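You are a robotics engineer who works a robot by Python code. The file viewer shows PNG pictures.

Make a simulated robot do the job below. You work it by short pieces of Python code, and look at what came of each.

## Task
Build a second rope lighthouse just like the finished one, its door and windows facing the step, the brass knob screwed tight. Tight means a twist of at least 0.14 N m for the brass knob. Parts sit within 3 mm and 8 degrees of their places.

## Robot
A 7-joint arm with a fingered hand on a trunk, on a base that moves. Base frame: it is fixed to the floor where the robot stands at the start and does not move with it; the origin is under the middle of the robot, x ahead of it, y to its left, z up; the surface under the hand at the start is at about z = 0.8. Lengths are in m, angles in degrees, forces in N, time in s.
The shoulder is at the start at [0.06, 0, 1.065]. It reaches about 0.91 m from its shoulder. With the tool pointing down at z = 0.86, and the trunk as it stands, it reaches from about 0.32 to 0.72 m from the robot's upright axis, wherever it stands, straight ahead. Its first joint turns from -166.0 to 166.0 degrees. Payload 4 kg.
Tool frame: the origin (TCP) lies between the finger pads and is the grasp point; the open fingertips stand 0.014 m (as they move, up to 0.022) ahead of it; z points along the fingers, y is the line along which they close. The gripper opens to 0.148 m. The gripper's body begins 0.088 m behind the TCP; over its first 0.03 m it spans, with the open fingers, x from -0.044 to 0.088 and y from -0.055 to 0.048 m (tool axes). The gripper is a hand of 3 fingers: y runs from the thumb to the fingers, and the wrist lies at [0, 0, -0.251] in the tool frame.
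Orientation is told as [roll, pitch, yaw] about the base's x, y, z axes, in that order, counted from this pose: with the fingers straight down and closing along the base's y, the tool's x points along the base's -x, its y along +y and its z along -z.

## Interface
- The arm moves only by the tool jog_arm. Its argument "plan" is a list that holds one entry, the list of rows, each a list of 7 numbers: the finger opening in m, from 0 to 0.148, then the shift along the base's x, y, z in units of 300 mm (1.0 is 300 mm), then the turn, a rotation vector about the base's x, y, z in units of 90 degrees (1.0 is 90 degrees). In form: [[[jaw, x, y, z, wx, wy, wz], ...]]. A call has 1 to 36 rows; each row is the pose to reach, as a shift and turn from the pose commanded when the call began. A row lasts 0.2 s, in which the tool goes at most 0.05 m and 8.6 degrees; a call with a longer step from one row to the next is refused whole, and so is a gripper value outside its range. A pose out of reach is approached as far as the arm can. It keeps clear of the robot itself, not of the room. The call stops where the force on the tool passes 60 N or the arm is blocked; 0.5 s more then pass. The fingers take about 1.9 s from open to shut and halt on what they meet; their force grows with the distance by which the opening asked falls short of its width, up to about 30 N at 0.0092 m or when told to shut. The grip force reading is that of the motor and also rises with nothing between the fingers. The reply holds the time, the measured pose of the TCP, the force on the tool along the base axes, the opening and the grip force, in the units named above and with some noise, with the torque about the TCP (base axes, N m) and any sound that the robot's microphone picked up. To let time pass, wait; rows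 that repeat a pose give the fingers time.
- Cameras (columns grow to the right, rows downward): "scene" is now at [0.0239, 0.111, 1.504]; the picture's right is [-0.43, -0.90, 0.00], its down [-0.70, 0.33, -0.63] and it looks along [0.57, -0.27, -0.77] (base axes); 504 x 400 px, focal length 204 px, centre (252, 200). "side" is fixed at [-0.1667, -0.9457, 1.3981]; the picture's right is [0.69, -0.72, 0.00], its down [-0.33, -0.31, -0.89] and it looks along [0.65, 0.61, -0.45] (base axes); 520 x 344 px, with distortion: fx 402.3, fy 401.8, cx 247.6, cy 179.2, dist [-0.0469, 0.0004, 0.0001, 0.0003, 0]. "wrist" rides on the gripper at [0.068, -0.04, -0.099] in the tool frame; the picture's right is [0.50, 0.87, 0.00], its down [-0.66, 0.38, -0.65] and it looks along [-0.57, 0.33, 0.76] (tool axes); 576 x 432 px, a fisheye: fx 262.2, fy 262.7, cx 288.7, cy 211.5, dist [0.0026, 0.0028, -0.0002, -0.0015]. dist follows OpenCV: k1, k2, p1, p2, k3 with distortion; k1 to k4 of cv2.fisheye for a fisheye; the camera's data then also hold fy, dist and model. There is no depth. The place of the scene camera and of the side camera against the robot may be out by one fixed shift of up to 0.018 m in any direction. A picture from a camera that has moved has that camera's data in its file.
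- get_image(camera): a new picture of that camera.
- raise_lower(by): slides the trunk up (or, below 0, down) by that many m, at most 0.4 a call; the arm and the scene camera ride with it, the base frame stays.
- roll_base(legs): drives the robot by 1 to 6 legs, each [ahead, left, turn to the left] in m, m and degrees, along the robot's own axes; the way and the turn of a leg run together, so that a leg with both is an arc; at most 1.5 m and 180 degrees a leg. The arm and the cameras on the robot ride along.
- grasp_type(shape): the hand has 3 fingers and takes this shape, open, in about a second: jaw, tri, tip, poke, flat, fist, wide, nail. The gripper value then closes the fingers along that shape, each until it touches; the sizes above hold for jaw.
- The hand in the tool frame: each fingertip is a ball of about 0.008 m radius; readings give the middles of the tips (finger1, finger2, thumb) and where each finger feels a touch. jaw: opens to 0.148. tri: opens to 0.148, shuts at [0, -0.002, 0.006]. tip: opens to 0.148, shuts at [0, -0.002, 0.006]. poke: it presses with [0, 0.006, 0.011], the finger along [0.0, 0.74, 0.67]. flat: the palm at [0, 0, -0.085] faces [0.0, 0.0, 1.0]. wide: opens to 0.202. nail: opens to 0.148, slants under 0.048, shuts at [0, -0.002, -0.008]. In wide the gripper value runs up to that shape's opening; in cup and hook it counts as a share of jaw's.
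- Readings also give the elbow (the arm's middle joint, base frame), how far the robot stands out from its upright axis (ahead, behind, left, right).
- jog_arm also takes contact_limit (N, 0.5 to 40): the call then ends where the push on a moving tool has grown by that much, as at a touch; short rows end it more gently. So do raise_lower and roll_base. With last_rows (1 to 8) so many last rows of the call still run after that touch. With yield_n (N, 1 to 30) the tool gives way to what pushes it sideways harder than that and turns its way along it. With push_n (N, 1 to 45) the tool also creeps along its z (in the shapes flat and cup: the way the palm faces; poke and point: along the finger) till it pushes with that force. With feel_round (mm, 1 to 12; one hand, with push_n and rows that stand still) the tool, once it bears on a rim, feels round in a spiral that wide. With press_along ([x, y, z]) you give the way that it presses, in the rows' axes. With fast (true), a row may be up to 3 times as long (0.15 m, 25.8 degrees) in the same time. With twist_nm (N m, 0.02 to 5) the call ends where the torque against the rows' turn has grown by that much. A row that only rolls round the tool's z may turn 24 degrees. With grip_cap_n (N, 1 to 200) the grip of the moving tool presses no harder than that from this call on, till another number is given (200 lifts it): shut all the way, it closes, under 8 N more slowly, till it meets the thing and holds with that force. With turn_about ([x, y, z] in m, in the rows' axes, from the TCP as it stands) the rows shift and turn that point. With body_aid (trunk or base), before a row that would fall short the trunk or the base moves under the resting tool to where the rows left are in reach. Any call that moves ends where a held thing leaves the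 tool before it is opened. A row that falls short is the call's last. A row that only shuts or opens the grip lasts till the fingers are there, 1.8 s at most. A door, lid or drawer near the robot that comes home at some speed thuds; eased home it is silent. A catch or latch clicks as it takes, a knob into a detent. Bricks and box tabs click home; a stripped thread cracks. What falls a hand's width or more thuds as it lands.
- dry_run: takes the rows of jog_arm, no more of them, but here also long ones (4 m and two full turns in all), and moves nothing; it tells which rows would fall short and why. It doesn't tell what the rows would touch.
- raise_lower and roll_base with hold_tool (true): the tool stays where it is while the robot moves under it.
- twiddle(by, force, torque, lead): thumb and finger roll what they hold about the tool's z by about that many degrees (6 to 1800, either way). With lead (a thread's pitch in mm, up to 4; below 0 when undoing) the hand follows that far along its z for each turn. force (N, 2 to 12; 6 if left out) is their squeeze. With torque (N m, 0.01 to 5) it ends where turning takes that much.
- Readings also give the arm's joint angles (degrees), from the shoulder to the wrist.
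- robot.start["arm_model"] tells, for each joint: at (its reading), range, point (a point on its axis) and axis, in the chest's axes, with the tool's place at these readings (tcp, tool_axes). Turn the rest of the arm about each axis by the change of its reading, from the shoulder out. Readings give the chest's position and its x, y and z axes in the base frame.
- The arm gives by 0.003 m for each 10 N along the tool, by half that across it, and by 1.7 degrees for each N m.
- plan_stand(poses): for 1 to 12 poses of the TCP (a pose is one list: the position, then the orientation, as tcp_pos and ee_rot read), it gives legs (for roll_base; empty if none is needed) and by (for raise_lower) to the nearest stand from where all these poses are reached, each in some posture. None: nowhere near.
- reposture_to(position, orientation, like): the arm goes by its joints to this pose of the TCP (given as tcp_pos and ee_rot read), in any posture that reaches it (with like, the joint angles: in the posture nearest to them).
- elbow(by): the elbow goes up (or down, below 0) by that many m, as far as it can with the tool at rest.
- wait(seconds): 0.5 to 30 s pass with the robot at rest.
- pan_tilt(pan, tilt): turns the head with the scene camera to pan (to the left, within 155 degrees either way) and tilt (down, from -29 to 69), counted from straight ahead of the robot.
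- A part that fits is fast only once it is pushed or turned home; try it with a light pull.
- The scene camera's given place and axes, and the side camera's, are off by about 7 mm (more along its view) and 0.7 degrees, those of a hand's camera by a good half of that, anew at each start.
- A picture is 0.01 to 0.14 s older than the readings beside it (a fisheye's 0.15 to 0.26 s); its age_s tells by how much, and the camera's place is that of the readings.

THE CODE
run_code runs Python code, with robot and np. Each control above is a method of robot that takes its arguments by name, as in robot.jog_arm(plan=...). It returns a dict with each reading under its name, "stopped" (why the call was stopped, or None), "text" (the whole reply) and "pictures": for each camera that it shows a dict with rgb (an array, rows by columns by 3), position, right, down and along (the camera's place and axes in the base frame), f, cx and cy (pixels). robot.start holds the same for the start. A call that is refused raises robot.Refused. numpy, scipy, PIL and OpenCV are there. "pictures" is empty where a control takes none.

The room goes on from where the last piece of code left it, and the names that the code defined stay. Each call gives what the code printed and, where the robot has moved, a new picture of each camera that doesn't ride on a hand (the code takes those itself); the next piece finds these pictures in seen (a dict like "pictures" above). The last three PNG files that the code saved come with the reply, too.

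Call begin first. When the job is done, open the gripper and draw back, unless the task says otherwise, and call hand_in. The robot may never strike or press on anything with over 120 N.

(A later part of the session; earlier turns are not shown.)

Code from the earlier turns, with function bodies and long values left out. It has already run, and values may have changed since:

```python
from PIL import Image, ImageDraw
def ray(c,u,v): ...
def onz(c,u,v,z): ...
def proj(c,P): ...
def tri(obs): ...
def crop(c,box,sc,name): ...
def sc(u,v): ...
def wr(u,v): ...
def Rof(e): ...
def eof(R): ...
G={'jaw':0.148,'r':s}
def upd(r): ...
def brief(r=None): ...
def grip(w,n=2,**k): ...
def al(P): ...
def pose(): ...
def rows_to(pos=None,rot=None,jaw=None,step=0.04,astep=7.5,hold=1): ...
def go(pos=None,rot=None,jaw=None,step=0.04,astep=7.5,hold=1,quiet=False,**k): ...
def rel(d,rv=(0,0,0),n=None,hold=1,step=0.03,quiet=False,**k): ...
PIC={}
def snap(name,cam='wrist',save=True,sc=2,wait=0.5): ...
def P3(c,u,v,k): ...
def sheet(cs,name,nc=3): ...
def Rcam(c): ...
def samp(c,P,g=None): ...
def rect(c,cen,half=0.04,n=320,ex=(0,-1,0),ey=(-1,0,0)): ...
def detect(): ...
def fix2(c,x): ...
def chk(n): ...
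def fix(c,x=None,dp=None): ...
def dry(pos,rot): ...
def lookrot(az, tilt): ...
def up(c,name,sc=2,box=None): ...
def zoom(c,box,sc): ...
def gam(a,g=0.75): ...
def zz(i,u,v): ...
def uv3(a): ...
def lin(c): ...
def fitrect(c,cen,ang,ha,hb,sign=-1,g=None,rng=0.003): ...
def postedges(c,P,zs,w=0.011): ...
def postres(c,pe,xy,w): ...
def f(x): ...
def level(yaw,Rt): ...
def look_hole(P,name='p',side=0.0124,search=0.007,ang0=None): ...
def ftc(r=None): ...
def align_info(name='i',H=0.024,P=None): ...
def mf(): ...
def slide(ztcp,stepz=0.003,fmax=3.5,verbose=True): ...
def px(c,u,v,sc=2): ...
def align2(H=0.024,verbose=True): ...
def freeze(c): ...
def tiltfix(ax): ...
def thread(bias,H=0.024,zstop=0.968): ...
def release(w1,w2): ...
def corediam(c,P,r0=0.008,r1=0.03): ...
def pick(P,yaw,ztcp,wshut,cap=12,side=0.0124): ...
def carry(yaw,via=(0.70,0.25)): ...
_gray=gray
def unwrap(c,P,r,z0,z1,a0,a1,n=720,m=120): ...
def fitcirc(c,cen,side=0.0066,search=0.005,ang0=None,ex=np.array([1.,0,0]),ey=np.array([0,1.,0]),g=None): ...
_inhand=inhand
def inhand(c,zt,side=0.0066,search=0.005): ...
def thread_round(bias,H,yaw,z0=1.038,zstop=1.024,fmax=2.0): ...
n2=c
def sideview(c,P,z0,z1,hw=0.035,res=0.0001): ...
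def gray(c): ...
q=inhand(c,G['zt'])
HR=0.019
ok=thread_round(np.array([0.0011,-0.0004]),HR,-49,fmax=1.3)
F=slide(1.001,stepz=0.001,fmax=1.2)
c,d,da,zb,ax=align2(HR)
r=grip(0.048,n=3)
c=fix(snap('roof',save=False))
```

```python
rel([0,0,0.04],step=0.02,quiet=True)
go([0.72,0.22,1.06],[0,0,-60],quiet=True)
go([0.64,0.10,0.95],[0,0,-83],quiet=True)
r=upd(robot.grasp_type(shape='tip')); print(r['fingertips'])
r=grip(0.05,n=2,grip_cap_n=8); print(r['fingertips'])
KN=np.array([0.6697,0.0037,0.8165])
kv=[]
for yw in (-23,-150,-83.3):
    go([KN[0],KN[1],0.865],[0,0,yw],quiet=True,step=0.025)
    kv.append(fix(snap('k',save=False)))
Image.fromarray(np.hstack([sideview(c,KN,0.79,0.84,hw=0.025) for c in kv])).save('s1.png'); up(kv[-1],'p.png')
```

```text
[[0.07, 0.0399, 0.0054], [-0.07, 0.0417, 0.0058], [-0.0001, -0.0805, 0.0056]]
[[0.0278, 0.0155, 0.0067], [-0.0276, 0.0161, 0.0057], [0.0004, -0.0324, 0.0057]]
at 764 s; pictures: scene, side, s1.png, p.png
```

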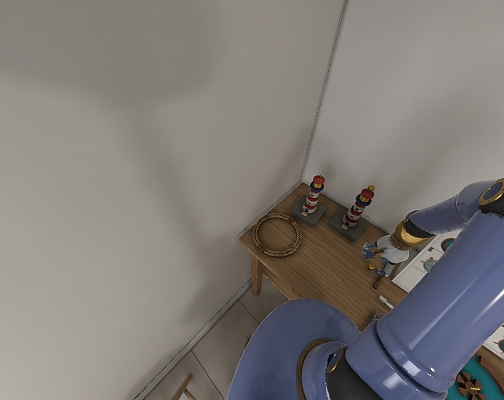

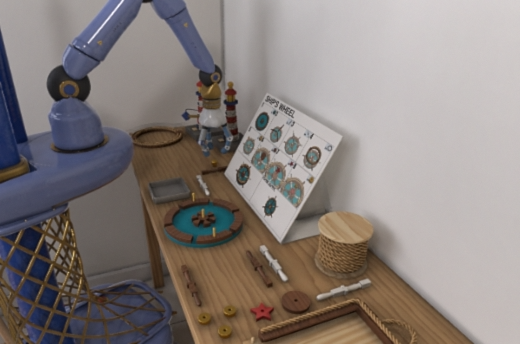

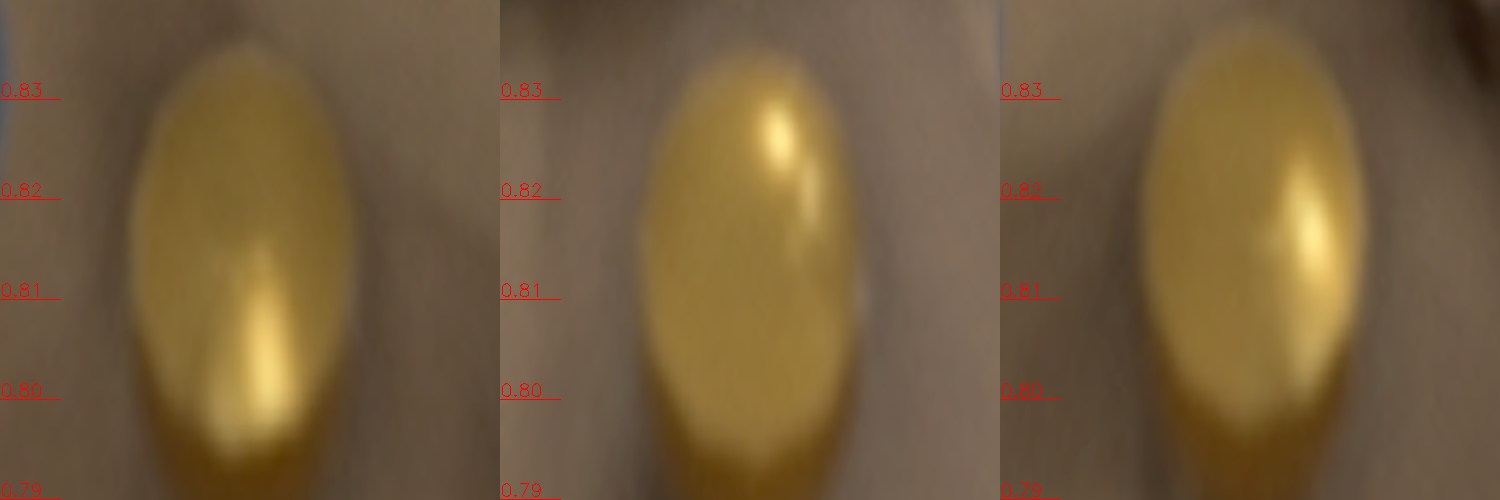

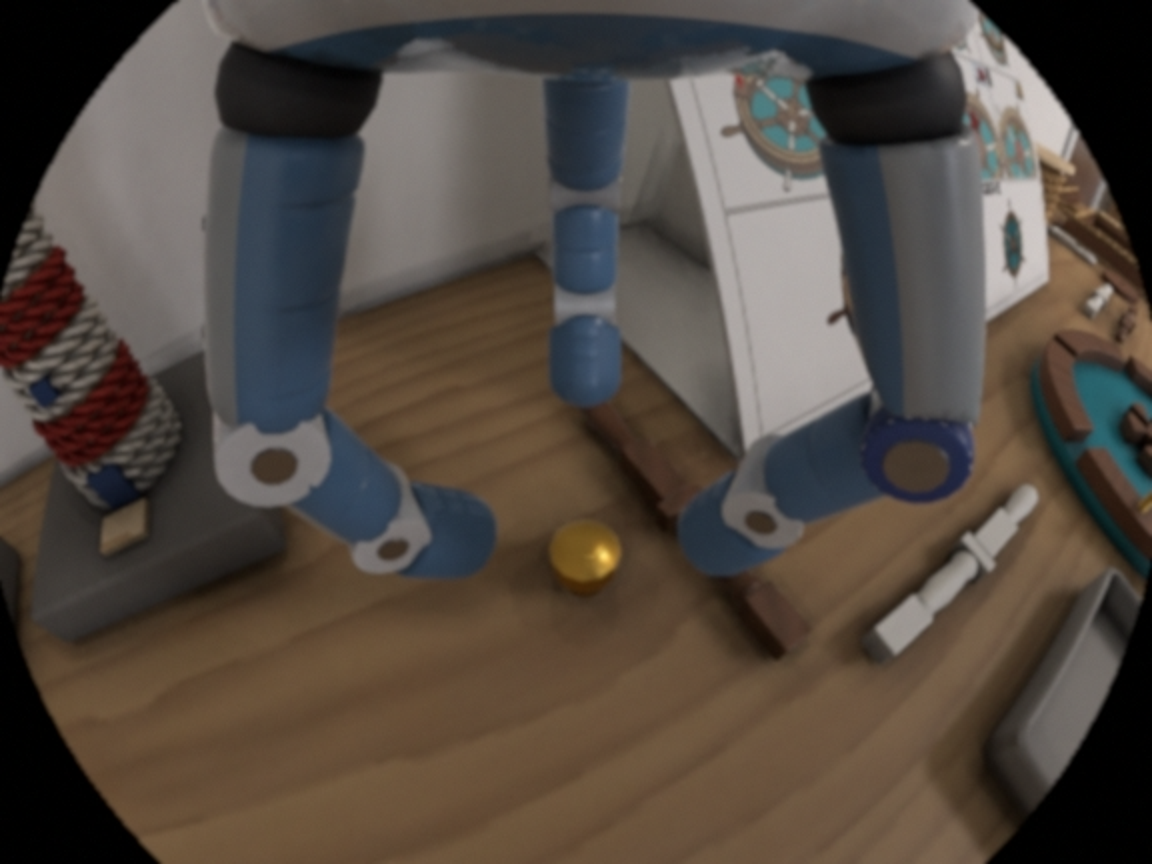

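```python
def gray(c): return -np.minimum(c['rgb'][...,1].astype(float)-c['rgb'][...,2],75)
ob=[]
for cc in kv+[n2]:
    Q_,_,sd,e,_=fitcirc(cc,[0.6694,0.004,0.8165],side=0.022,search=0.003); print(Q_,sd,e); ob.append((cc,*proj(cc,Q_)[0]))
KN,e=tri(ob); print(KN,e)
grip(0.036,n=2)
c=kv[-1]; d=KN-c['T'][0]; r=rel([d[0],d[1],0.838-c['T'][0][2]],level(-83.3,c['T'][1]),step=0.008,contact_limit=2); assert not r['stopped']
c,Q,a=look_hole(KN,side=0.022,search=0.003)
d=Q-c['T'][0]; r=rel([d[0],d[1],0.8195-c['T'][0][2]],level(-83.3,c['T'][1]),step=0.006,contact_limit=2); assert not r['stopped']
for it in range(3):
    c,Q,a=look_hole(KN,side=0.022,search=0.003); d=Q-c['T'][0]
    if np.hypot(*d[:2])<0.0005: break
    rel([d[0]*0.8,d[1]*0.8,0],quiet=True)
up(c,'p.png',4,(188,130,388,290))
```

```text
[0.6701 0.0046 0.8165] 0.021453475305591104 0.15918302553213856
[0.6698 0.0039 0.8165] 0.021376140963783815 0.1622100891842866
[0.6706 0.0021 0.8165] 0.021659381486969193 0.17272658150726877
[0.6703 0.0033 0.8165] 0.02180029855883019 0.1232941909493187
[0.6699 0.0039 0.818 ] [array([-1.1,  0.7]), array([0., 1.]), array([ 0.8, -1.5]), array([ 0.2, -0.2])]
t 767.2 pos [0.6694, 0.0042, 0.8363] rot [0.2, -0.1, -83.2] F [-0.1, -0.7, 0.1] T [0.0, -0.01, 0.0] open 0.0362 gf 0.0 stop None
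hole [0.6705 0.0037 0.818 ] ang 0.0 side 21.69 err 0.28 tcp [0.6695 0.005  0.8373] [ -0.27   0.16 -83.24]
t 769.1 pos [0.6706, 0.0029, 0.818] rot [0.2, 0.1, -83.4] F [0.3, -0.2, 0.4] T [-0.02, 0.02, 0.01] open 0.0362 gf 0.1 stop None
hole [0.6708 0.0034 0.818 ] ang 0.0 side 21.62 err 0.18 tcp [0.6714 0.0032 0.8182] [  0.22  -0.06 -83.24]
hole [0.6709 0.0024 0.818 ] ang 0.0 side 21.63 err 0.21 tcp [0.6704 0.0024 0.8196] [  0.1    0.01 -83.23]
hole [0.6709 0.0025 0.818 ] ang 0.0 side 21.64 err 0.18 tcp [0.6704 0.0024 0.8196] [  0.1    0.01 -83.23]
at 772 s; pictures: scene, side, p.png
```

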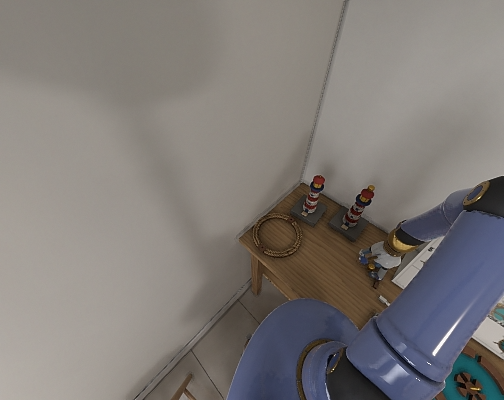

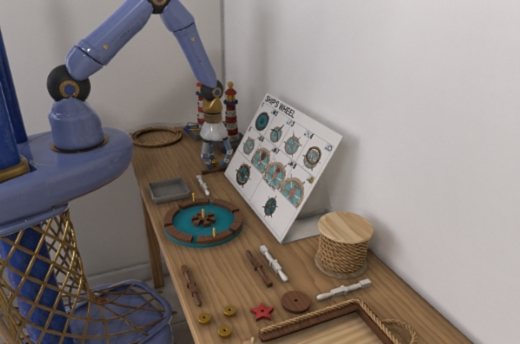

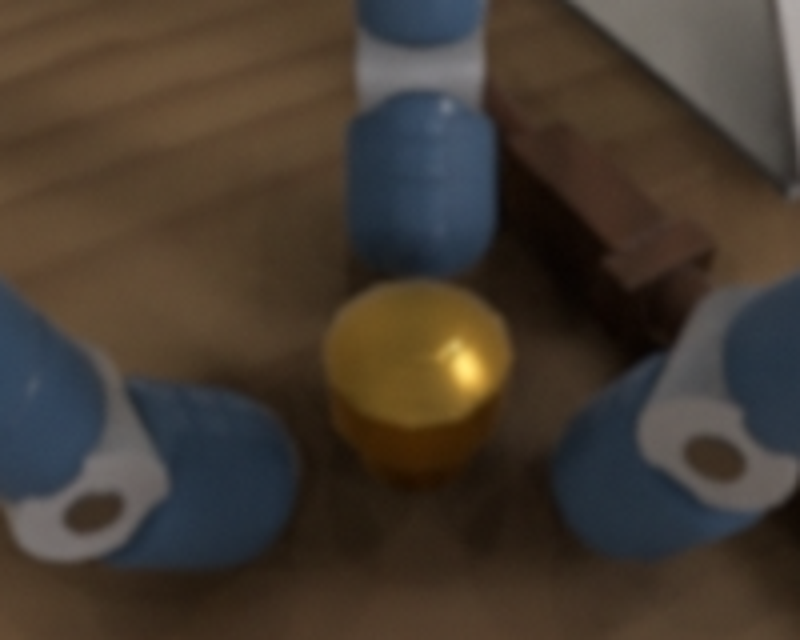

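```python
r=grip(0.005,n=3,grip_cap_n=6); print(r['opening'],r['grasp_force'],r.get('touch'),r['fingertips'],r['mean force'])
r=grip(0.005,n=3,grip_cap_n=10); print(r['opening'],r['grasp_force'],r.get('touch'),r['fingertips'],r['mean force'])
c=fix(snap('g',save=False)); pt,Rt=c['T']; g0=c
G['zt']=pt[2]-0.818; G['axis']=Rt.T@[0,0,-1.]
def inhand(c,zt,side=0.0216,search=0.004): return _inhand(c,zt,side,search)
print(G['zt'],inhand(c,G['zt']),ftc())
rel([0,0,0.016],step=0.005)
c=fix(snap('t',save=False)); print(inhand(c,G['zt']),ftc(),G['r'].get('touch'),G['r']['opening'])
Image.fromarray(np.hstack([zoom(x,(228,150,348,270),6)[::-1,::-1] for x in (g0,c)])).save('p.png')
```

```text
0.0202 4.6 [[0.0101, 0.006, 0.0052], [-0.0091, 0.0061, 0.0046], [-0.0003, -0.0096, 0.0054]] [[0.0152, 0.0094, 0.0052], [-0.0142, 0.008, 0.0054], [0.0001, -0.0157, 0.0049]] [-0.34, -0.03, 0.14]
0.0198 6.5 [[0.0102, 0.0066, 0.004], [-0.0089, 0.0064, 0.0047], [0.0, -0.0099, 0.0046]] [[0.0152, 0.0094, 0.0052], [-0.0139, 0.0072, 0.0047], [0.0001, -0.0157, 0.0049]] [-0.02, -0.01, -0.1]
0.000748167158332369 (array([-0.0008,  0.0012,  0.0007]), np.float64(6.6407737552979), np.float64(0.02224546227096416), 0.18847542868393896) (array([0.0012, 0.0007]), np.float64(0.016454625497557482))
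t 775.6 pos [0.6694, 0.0027, 0.836] rot [0.2, 0.1, -83.4] F [-0.2, 0.4, -0.7] T [0.03, -0.01, -0.03] open 0.0198 gf 6.7 stop None
(array([-0.001 ,  0.0011,  0.0007]), np.float64(6.7098730888639295), np.float64(0.022155088128646024), 0.21259542139661705) (array([0.0012, 0.0007]), np.float64(0.016454625497557482)) [[0.0097, 0.0056, 0.0054], [-0.0093, 0.0058, 0.0054], [-0.0001, -0.0102, 0.0053]] 0.0198
at 776 s; pictures: scene, side, p.png
```

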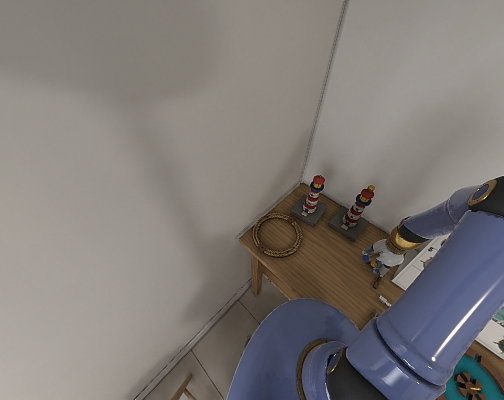

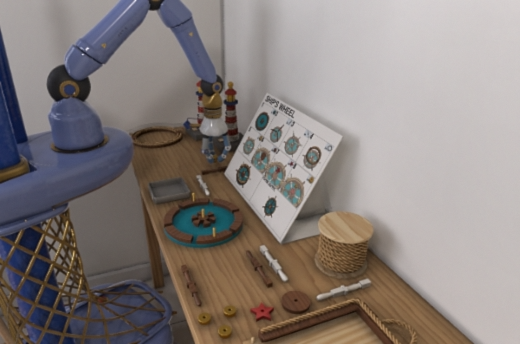

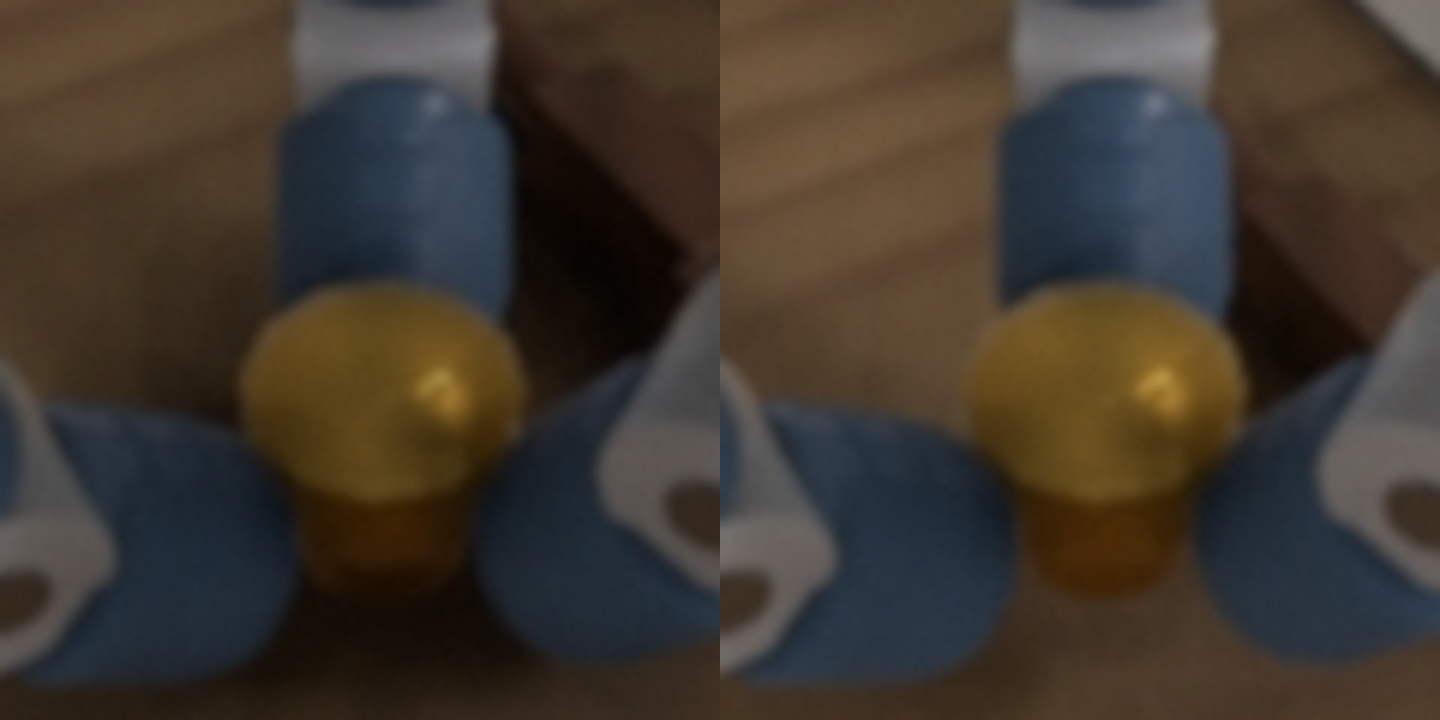

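```python
gray=_gray
rel([0,0.01,0.05],step=0.015,quiet=True)
go([0.67,0.18,0.90],[0,0,-49],step=0.025,quiet=True)
go([0.73,0.26,1.075],[0,0,-49],step=0.025,quiet=True)
go([0.857,0.274,1.07],[0,0,-49],step=0.02)
G['qf']=np.array([-0.0001,0.0007,-0.0003]); HK=0.018
ok=thread_round(np.array([0.0009,-0.0003]),HK,-49,z0=1.038,zstop=1.0225,fmax=1.0); print(ok)
up(fix(PIC['i']),'p.png',4,(188,70,388,290)); print(G['r']['text'])
```

```text
t 783.5 pos [0.855, 0.275, 1.0713] rot [-0.3, 0.3, -48.8] F [0.1, 0.7, -0.7] T [-0.01, 0.01, -0.01] open 0.0196 gf 7.0 stop None
dp [-0.7521 -0.523 ] zb 1.0525 need [ 0.8956 -1.1769] dyaw 29.7 tilt [-0.35  0.04] F [0.17, -0.17, -0.89]
dp [-0.4534 -0.8387] zb 1.0389 need [-0.9412 -0.3344] dyaw 30.2 tilt [0.09 0.13] F [-0.25, -0.14, -0.35]
dp [ 0.1323 -0.9621] zb 1.0384 need [-1.3018  0.6955] dyaw 30.3 tilt [0.15 0.23] F [-0.25, -0.2, -0.31]
dp [-1.0538  0.3401] zb 1.0369 need [-0.4644 -0.3325] dyaw 30.2 tilt [0.1  0.13] F [0.35, -0.32, -0.54]
dp [-0.5921 -0.5986] zb 1.0378 need [-1.1448  0.6358] dyaw 30.3 tilt [0.1  0.22] F [0.23, -0.41, -0.25]
dp [-0.5715 -0.6201] zb 1.0378 need [-1.1653  0.6573] dyaw 30.3 tilt [0.1  0.22] F [0.26, 0.19, -0.15]
1.0365 [0.8573, 0.2728, 1.0541] [ 0.05  0.38 -0.71] [-0.02, 0.0, 0.01]
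1.0352 [0.857, 0.2734, 1.0532] [-0.06  0.25 -0.15] [-0.06, 0.01, -0.04]
1.0339 [0.8577, 0.2734, 1.0528] [ 0.23  0.77 -0.66] [-0.01, 0.0, -0.01]
1.0326 [0.8576, 0.2737, 1.0512] [ 0.23 -0.47 -0.13] [-0.02, -0.03, 0.0]
1.0313 [0.8566, 0.2729, 1.049] [ 0.3   0.07 -0.39] [0.02, 0.02, 0.0]
1.0300 [0.8559, 0.2731, 1.0482] [-0.13 -0.21 -0.62] [0.01, -0.02, -0.01]
1.0287 [0.8562, 0.2732, 1.0478] [ 0.29 -0.28 -0.31] [-0.01, 0.02, -0.01]
1.0274 [0.8578, 0.2728, 1.0463] [ 2.25 -0.39 -0.83] [-0.04, 0.0, -0.01]
1.0261 [0.858, 0.2729, 1.0458] [ 0.71 -0.27  1.95] [0.0, -0.01, 0.0]
dp [-0.4384  0.2244] zb 1.0269 need [-1.1874  0.4963] dyaw 30.2 tilt [0.03 0.26] F [1.13, -0.3, 2.33]
False
clock: 801.4
tcp_pos: [0.858, 0.2729, 1.0458]
ee_rot: [0.3, 0.2, -49.4]
contact_force: [0.4, -0.5, 3.6]
mean force: [1.13, -0.3, 2.33]
wrist_torque: [0.01, 0.01, -0.03]
opening: 0.0211
grasp_force: 10.2
shape: tip
fingertips: [[0.0151, 0.0088, 0.0046], [-0.014, 0.0074, 0.0053], [0.0003, -0.0151, 0.0055]]
touch: [[0.0095, 0.0056, 0.0052], [-0.0088, 0.0052, 0.0051], [0.0002, -0.0096, 0.0047]]
joint angles: [-4.1, 47.5, 15.9, 57.1, -11.8, 76.6, -22.5]
elbow: [0.5475, 0.1768, 1.3362]
trunk travel left (down, up): [-0.568, 0.022]
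robot x, y, heading: [0.2197, 0.147, 0.4]
stands out: [0.701, 0.339, 0.342, 0.3]
chest position: [0.2171, 0.1451, 1.1331]
chest axes: [[1.0, 0.0078, -0.0001], [-0.0078, 1.0, 0.0], [0.0001, 0.0, 1.0]]
head pan, tilt: [20.0, 50.1]
at 801 s; pictures: scene, side, p.png
```

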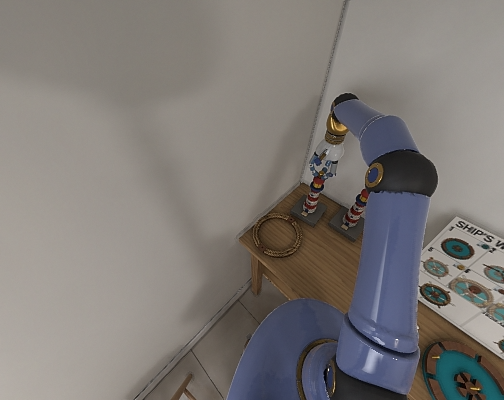

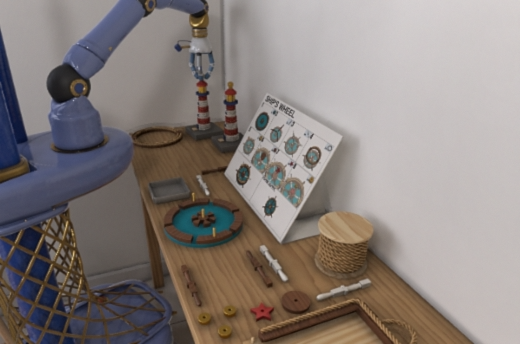

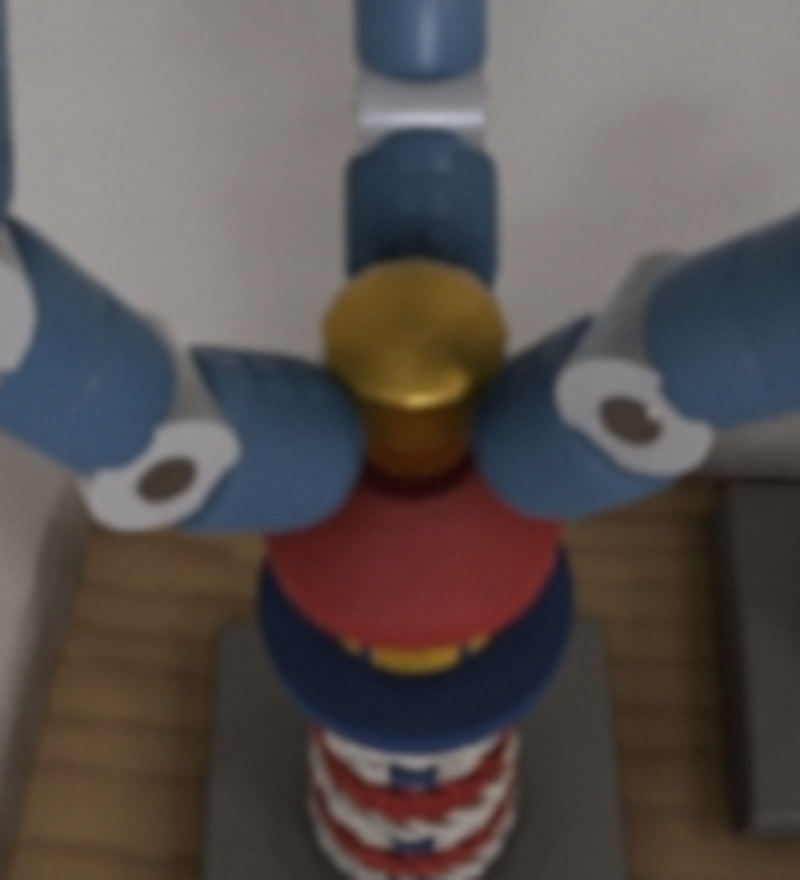

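```python
rel([0.0004,0,0],quiet=True); print(mf())
def turn(deg,stepdeg=10,dz=0.0,hold=1,**k):
    n=int(np.ceil(abs(deg)/stepdeg))
    rows=[[G['jaw'],0,0,float(dz*i/n/0.3),0,0,float(deg*i/n/90)] for i in range(1,n+1)]; rows+=[rows[-1]]*hold
    r=upd(robot.jog_arm(plan=[rows],**k)); brief(r); print(r['joint angles'],r.get('heard')); return r
r=turn(-150,stepdeg=6,push_n=2,twist_nm=0.1); print(r['text'])
print(mf())
c=fix(snap('k',save=False)); up(c,'p.png',4,(188,70,388,290))
```

```text
[ 0.83 -0.03  2.59]
t 807.8 pos [0.8583, 0.275, 1.0445] rot [0.0, 0.1, 160.8] F [-1.7, 2.1, -0.2] T [0.01, 0.04, 0.03] open 0.021 gf 10.3 stop None
[-18.6, 47.8, -14.1, 56.3, 10.6, 77.0, 116.3] None
clock: 807.8
tcp_pos: [0.8583, 0.275, 1.0445]
ee_rot: [0.0, 0.1, 160.8]
contact_force: [-1.7, 2.1, -0.2]
wrist_torque: [0.01, 0.04, 0.03]
opening: 0.021
grasp_force: 10.3
shape: tip
fingertips: [[0.0144, 0.0078, 0.0056], [-0.0143, 0.0076, 0.005], [0.0, -0.0157, 0.005]]
touch: [[0.0103, 0.0049, 0.0042], [-0.0102, 0.0054, 0.005], [0.0011, -0.011, 0.0046]]
joint angles: [-18.6, 47.8, -14.1, 56.3, 10.6, 77.0, 116.3]
elbow: [0.54, 0.2272, 1.3328]
joints allow a turn about the tool's z of: [60.0, -310.0]
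trunk travel left (down, up): [-0.568, 0.022]
robot x, y, heading: [0.2197, 0.147, 0.4]
stands out: [0.748, 0.339, 0.342, 0.3]
chest position: [0.217, 0.1454, 1.1331]
chest axes: [[1.0, 0.0078, 0.0001], [-0.0078, 1.0, -0.0003], [-0.0001, 0.0003, 1.0]]
head pan, tilt: [20.0, 50.1]
[-0.67  2.7   0.84]
at 809 s; pictures: scene, side, p.png
```

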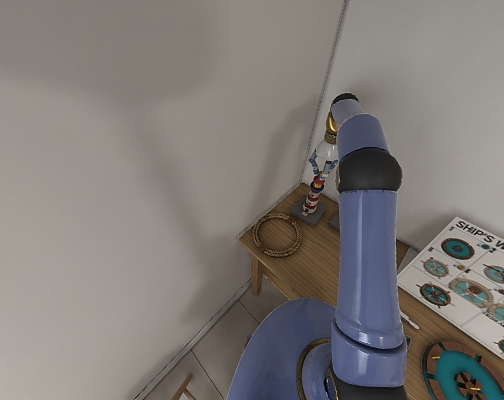

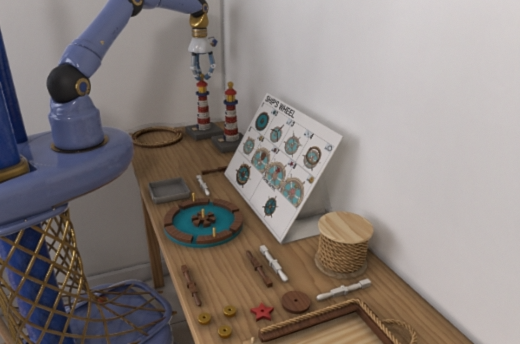

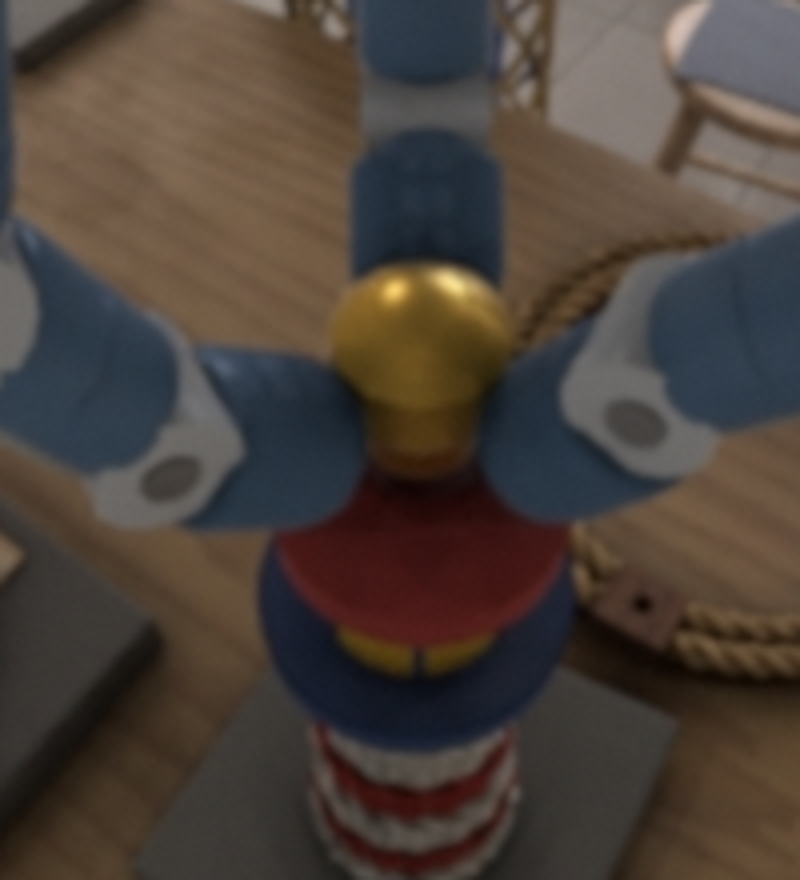

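```python
def relax(n=3):
    for i in range(n):
        F=mf()
        if np.hypot(*F[:2])<0.7: break
        lat=np.clip(F[:2]*0.00025,-0.0007,0.0007); rel([lat[0],lat[1],0],quiet=True)
    return F
print(relax())
for i in range(3):
    rel([0,0,0.0006],quiet=True); F=mf(); print(G['r']['tcp_pos'],F)
    if F[2]<-2: break
rel([0,0,-0.0006*(i+1)],quiet=True); print(mf(),G['r']['tcp_pos'])
```

```text
[-0.8   0.75  2.49]
[0.8582, 0.2755, 1.0446] [-1.18  2.09  0.99]
[0.8582, 0.2755, 1.0447] [-0.47  0.42  0.83]
[0.8578, 0.2755, 1.0449] [ 1.24  0.95 -0.77]
[0.68 0.41 2.3 ] [0.8585, 0.2757, 1.0441]
at 817 s; pictures: scene, side
```

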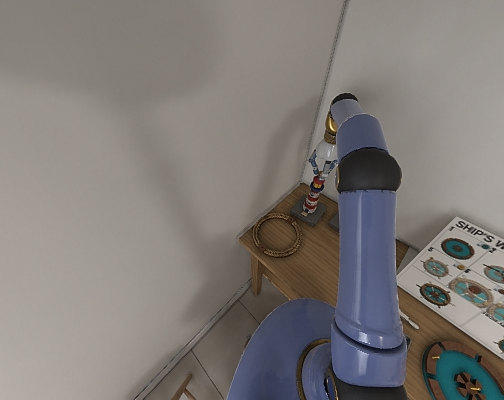

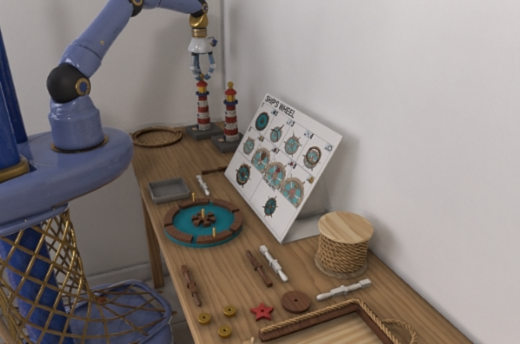

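```python
STUD=np.array([0.8581,0.2738])
def regrip(back=200,cap=10,z=None):
    grip(0.030,n=2)
    r=turn(back,stepdeg=15)
    c0=snap('k',save=False); c=fix(c0); pt,Rt=c['T']
    d=STUD-pt[:2]; e=eof(Rt)
    rel([d[0],d[1],0 if z is None else z-pt[2]],level(e[2],Rt),quiet=True)
    r=grip(0.005,n=3,grip_cap_n=cap); print(r['opening'],r['grasp_force'],r.get('touch'))
    F=relax(); print(F,G['r']['tcp_pos'])
    return c
grip(0.030,n=2); turn(150,stepdeg=15)
ka=fix(snap('k',save=False))
c=regrip(60)
r=turn(-216,stepdeg=7,push_n=2,twist_nm=0.09)
print(mf(),G['r']['tcp_pos'])
kb=fix(snap('k',save=False))
Image.fromarray(np.hstack([zoom(x,(208,90,368,280),5)[::-1,::-1] for x in (ka,kb)])).save('p.png')
```

```text
t 820.7 pos [0.8568, 0.2748, 1.044] rot [0.1, -0.1, -49.0] F [0.0, -0.4, -0.3] T [0.01, 0.03, 0.0] open 0.0283 gf 0.0 stop None
[-5.2, 47.6, 14.3, 56.7, -10.9, 76.8, -23.1] None
t 823.1 pos [0.8573, 0.2747, 1.0435] rot [0.1, 0.1, 10.9] F [-0.5, 1.0, 1.2] T [-0.01, 0.0, -0.01] open 0.0283 gf 0.0 stop None
[-0.1, 49.2, 25.3, 56.3, -19.3, 78.1, -79.0] None
0.0192 9.7 [[0.0086, 0.0058, 0.0041], [-0.0087, 0.0051, 0.0042], [0.0004, -0.0119, 0.0032]]
[ 0.64 -0.07 -4.46] [0.857, 0.2734, 1.0417]
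t 833.2 pos [0.8557, 0.2744, 1.034] rot [0.1, 0.4, 154.5] F [-0.4, -0.1, 4.5] T [-0.11, -0.04, 0.03] open 0.0193 gf 9.4 stop None
[-20.9, 47.9, -18.1, 58.5, 13.5, 75.1, 121.2] None
[ 0.55 -0.03  3.1 ] [0.8557, 0.2745, 1.0338]
at 834 s; pictures: scene, side, p.png
```

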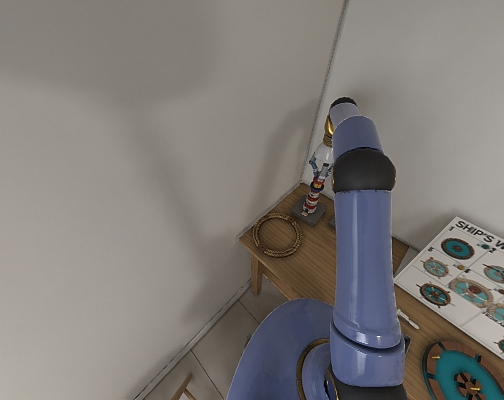

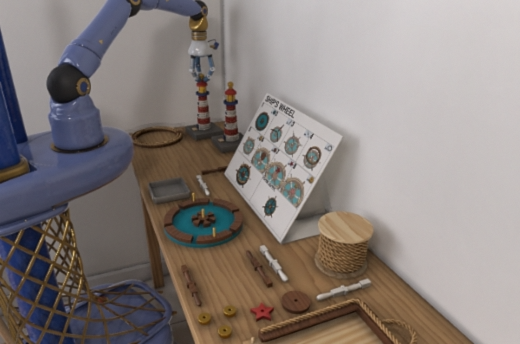

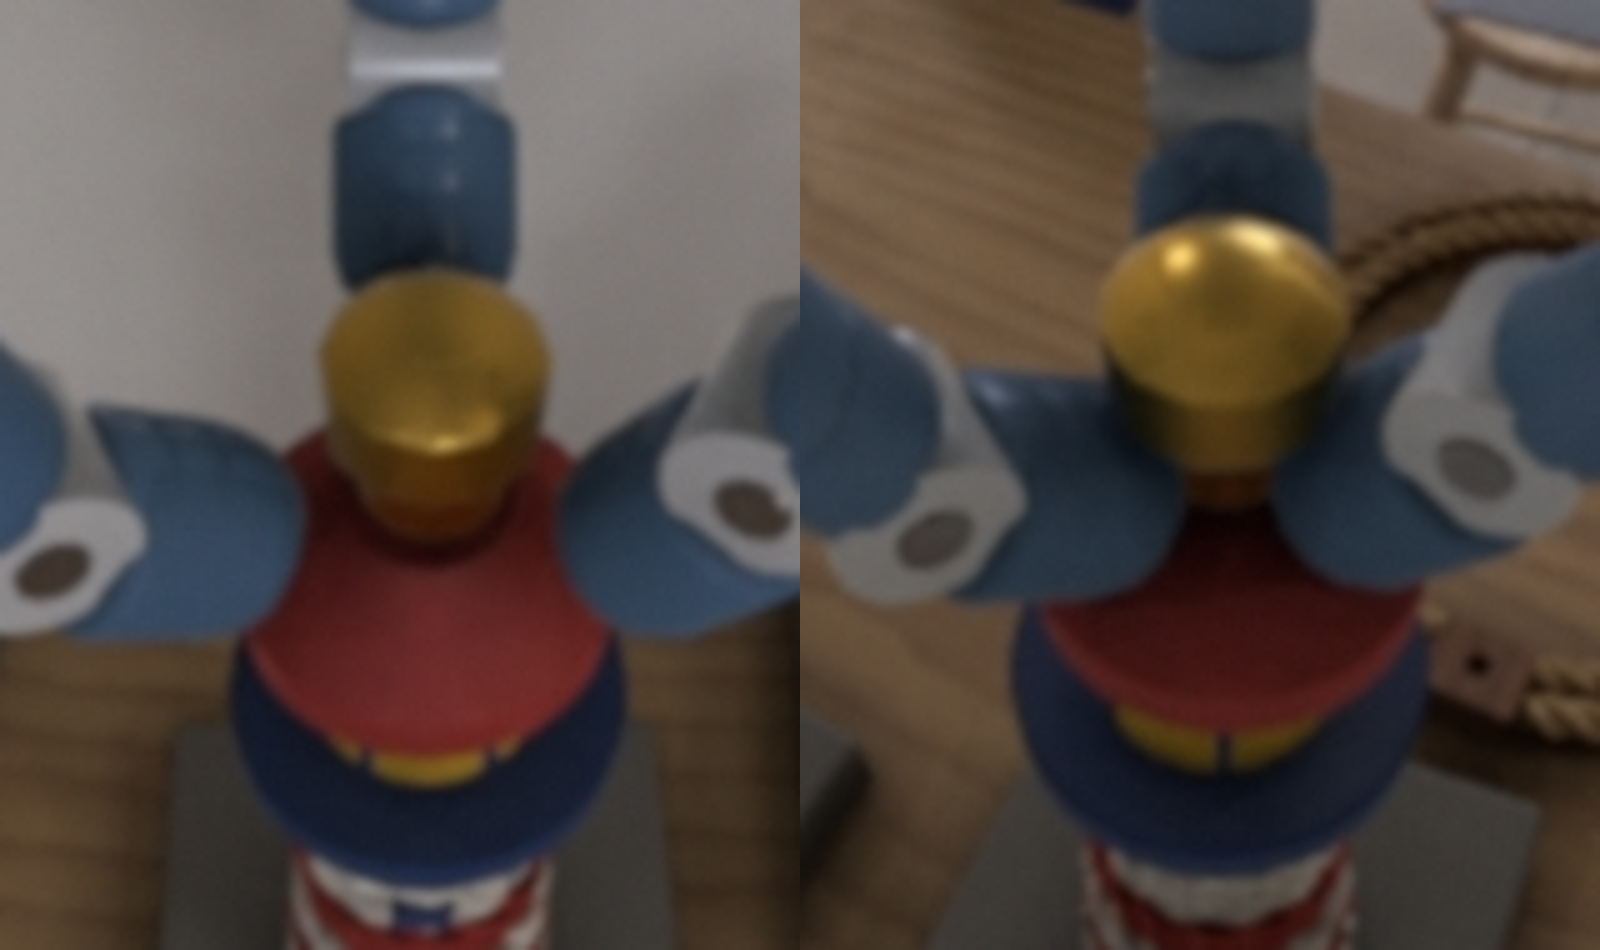

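```python
grip(0.034,n=2)
rel([0,0,0.012],step=0.004,quiet=True)
turn(156,stepdeg=15)
c=fix(snap('k',save=False)); pt,Rt=c['T']; d=STUD-pt[:2]
rel([d[0],d[1],1.0465-pt[2]],level(-49,Rt),quiet=True)
kc=fix(snap('k',save=False)); print(kc['T'][0])
Image.fromarray(np.hstack([zoom(x,(208,90,368,280),5)[::-1,::-1] for x in (ka,kc)])).save('p.png')
Image.fromarray(np.hstack([sideview(x,np.r_[STUD,0],0.96,1.065,hw=0.03) for x in (ka,kc)])).save('s1.png')
```

```text
t 839.7 pos [0.8571, 0.2732, 1.0427] rot [0.2, -0.1, -49.1] F [0.6, -0.1, -0.2] T [0.02, -0.01, -0.01] open 0.0336 gf 0.1 stop None
[-6.1, 47.4, 12.0, 56.8, -9.1, 76.5, -24.1] None
[0.8573 0.2742 1.0473]
at 841 s; pictures: scene, side, p.png, s1.png
```

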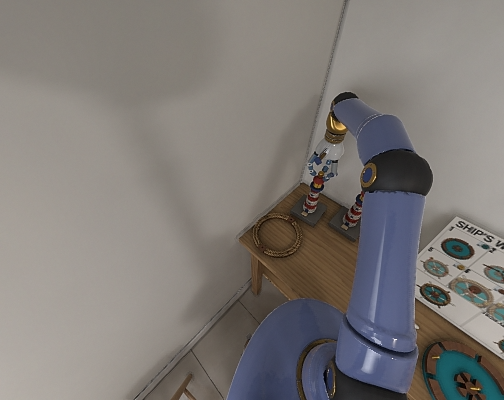

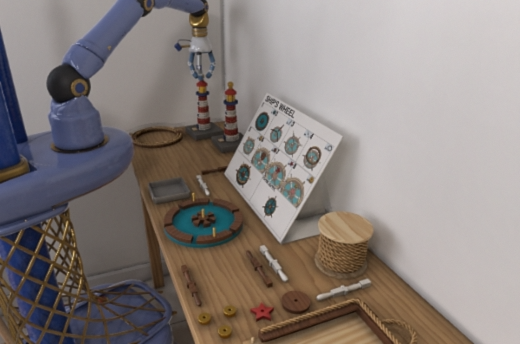

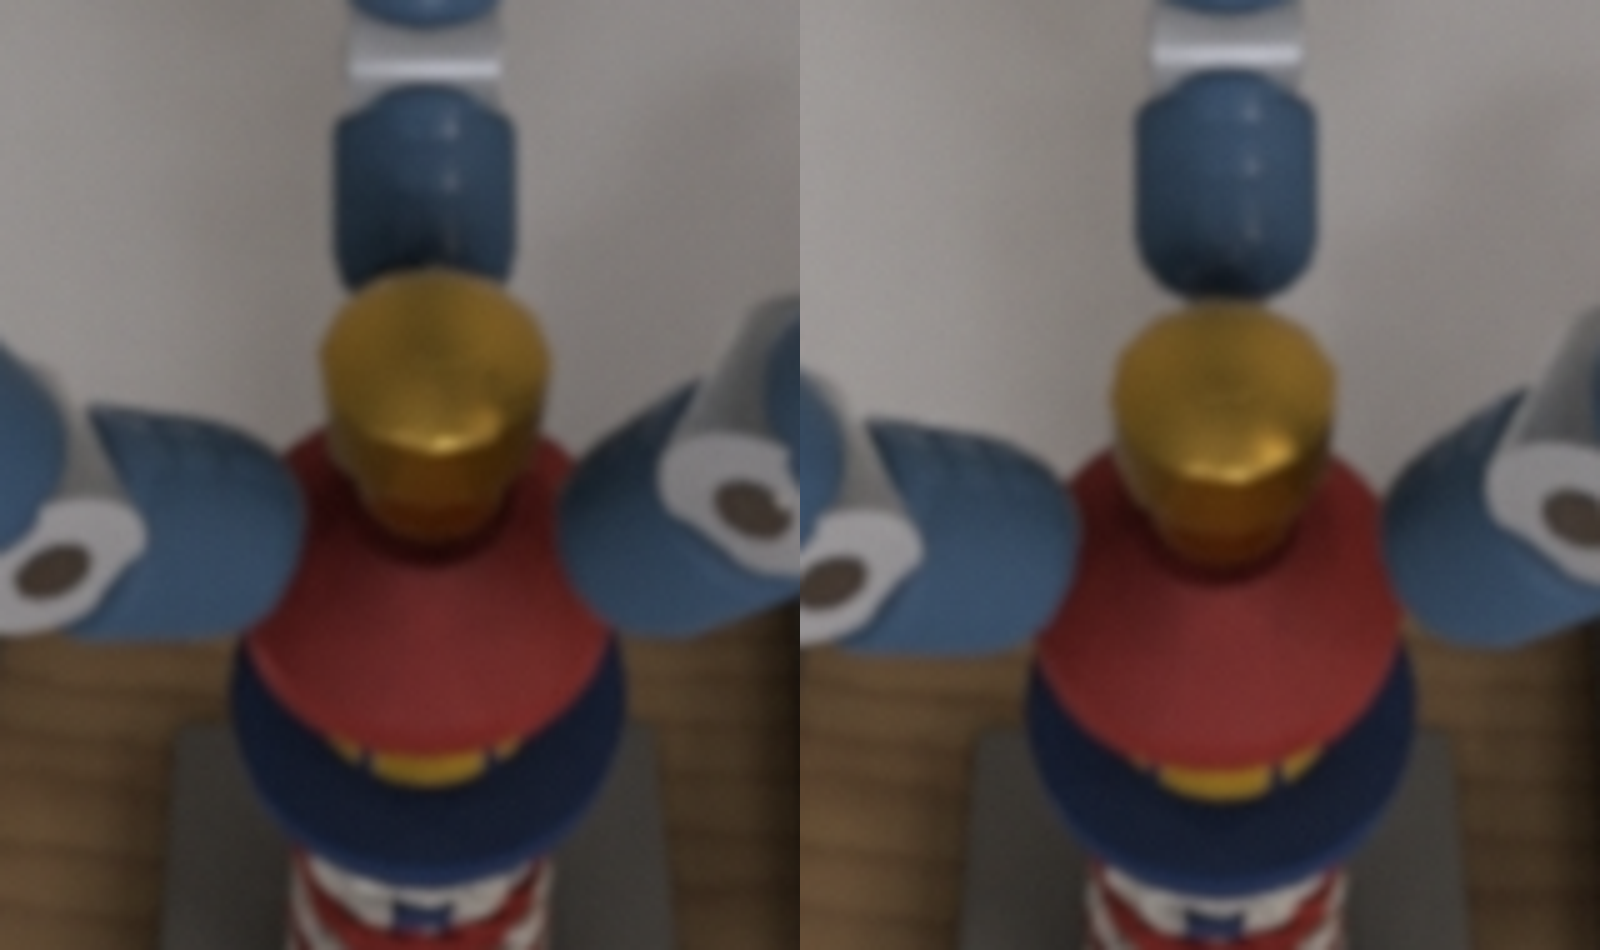

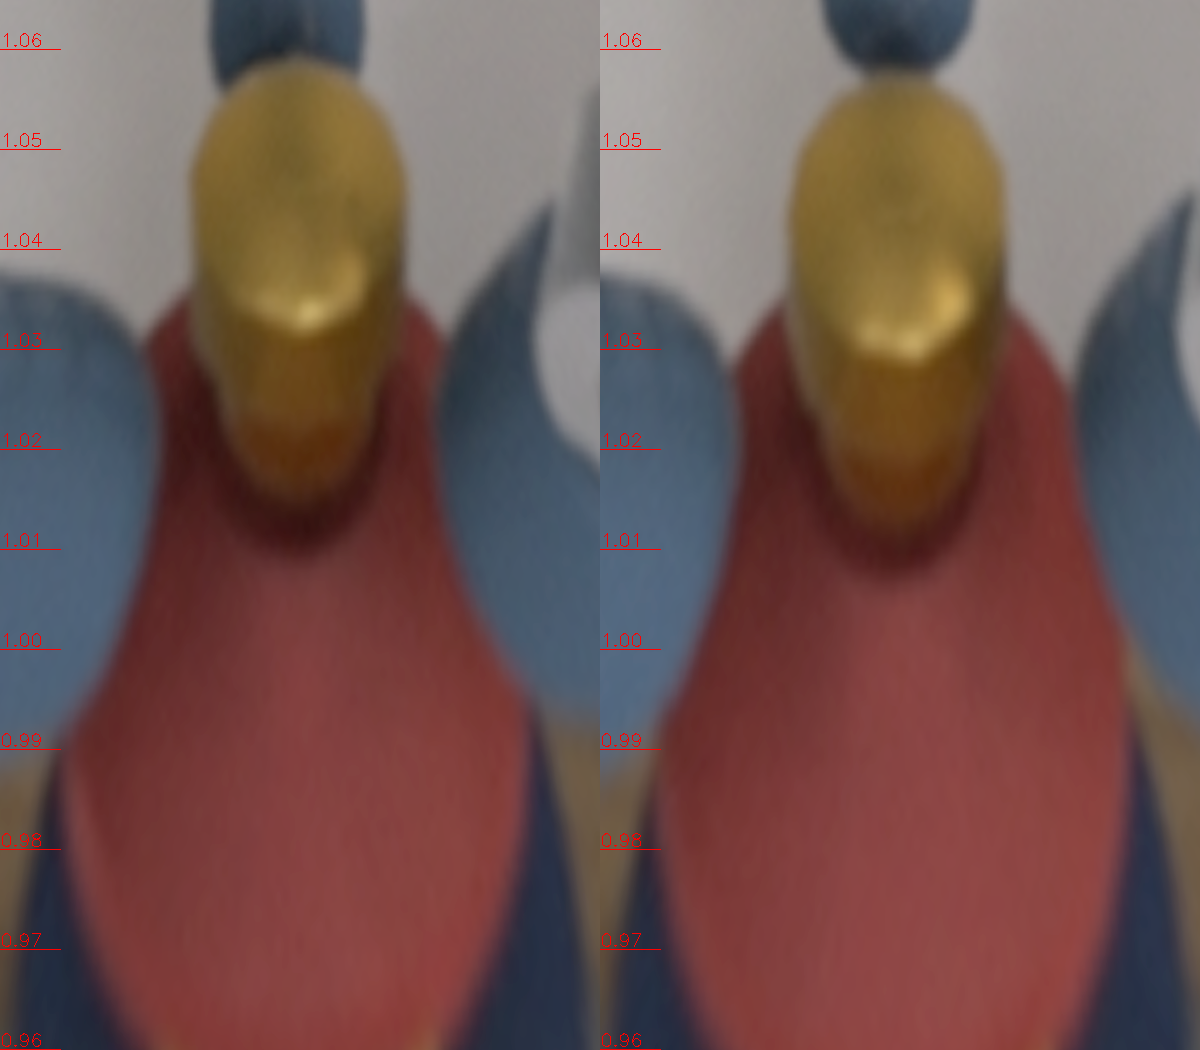

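```python
def mt(n=8):
    T=[];F=[]
    for i in range(n):
        r=upd(robot.wait(seconds=0.5)); T.append(r['wrist_torque']);F.append(r['mean force'])
    return np.mean(T,0),np.mean(F,0)
print('free',mt())
c=regrip(60,z=1.046)
print('gripped',mt(4))
r=turn(-216,stepdeg=7,dz=-0.0007,twist_nm=0.09)
print(mt(6),G['r']['tcp_pos'],G['r'].get('touch'),G['r']['opening'])
kb=fix(snap('k',save=False)); up(kb,'p.png',5,(208,90,368,280))
```

```text
free (array([0.0088, 0.0012, 0.0063]), array([-0.055 ,  0.035 ,  0.1288]))
t 847.4 pos [0.8583, 0.2741, 1.0473] rot [0.0, 0.1, 11.3] F [-0.7, 1.1, 1.0] T [-0.01, -0.03, -0.01] open 0.0297 gf 0.0 stop None
[-1.0, 48.8, 23.2, 55.7, -17.6, 78.5, -80.4] None
0.0207 7.0 [[0.0085, 0.0056, 0.0056], [-0.0095, 0.006, 0.0051], [-0.0003, -0.0108, 0.0047]]
[-1.03  0.34 -1.37] [0.8576, 0.2746, 1.0452]
gripped (array([-0.02  ,  0.0125,  0.0075]), array([ 0.9975,  0.6325, -1.5725]))
t 861.8 pos [0.8581, 0.2748, 1.0453] rot [-0.3, 0.0, 155.0] F [2.1, -0.4, -1.0] T [0.07, -0.02, 0.0] open 0.0204 gf 9.8 stop None
[-20.8, 47.8, -18.9, 56.9, 14.5, 77.0, 120.1] None
(array([ 0.    , -0.005 ,  0.0217]), array([ 2.11  , -0.445 , -0.1133])) [0.8581, 0.2749, 1.0453] [[0.0091, 0.0064, 0.0052], [-0.0093, 0.0059, 0.0049], [0.0002, -0.0107, 0.0049]] 0.0204
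at 865 s; pictures: scene, side, p.png
```

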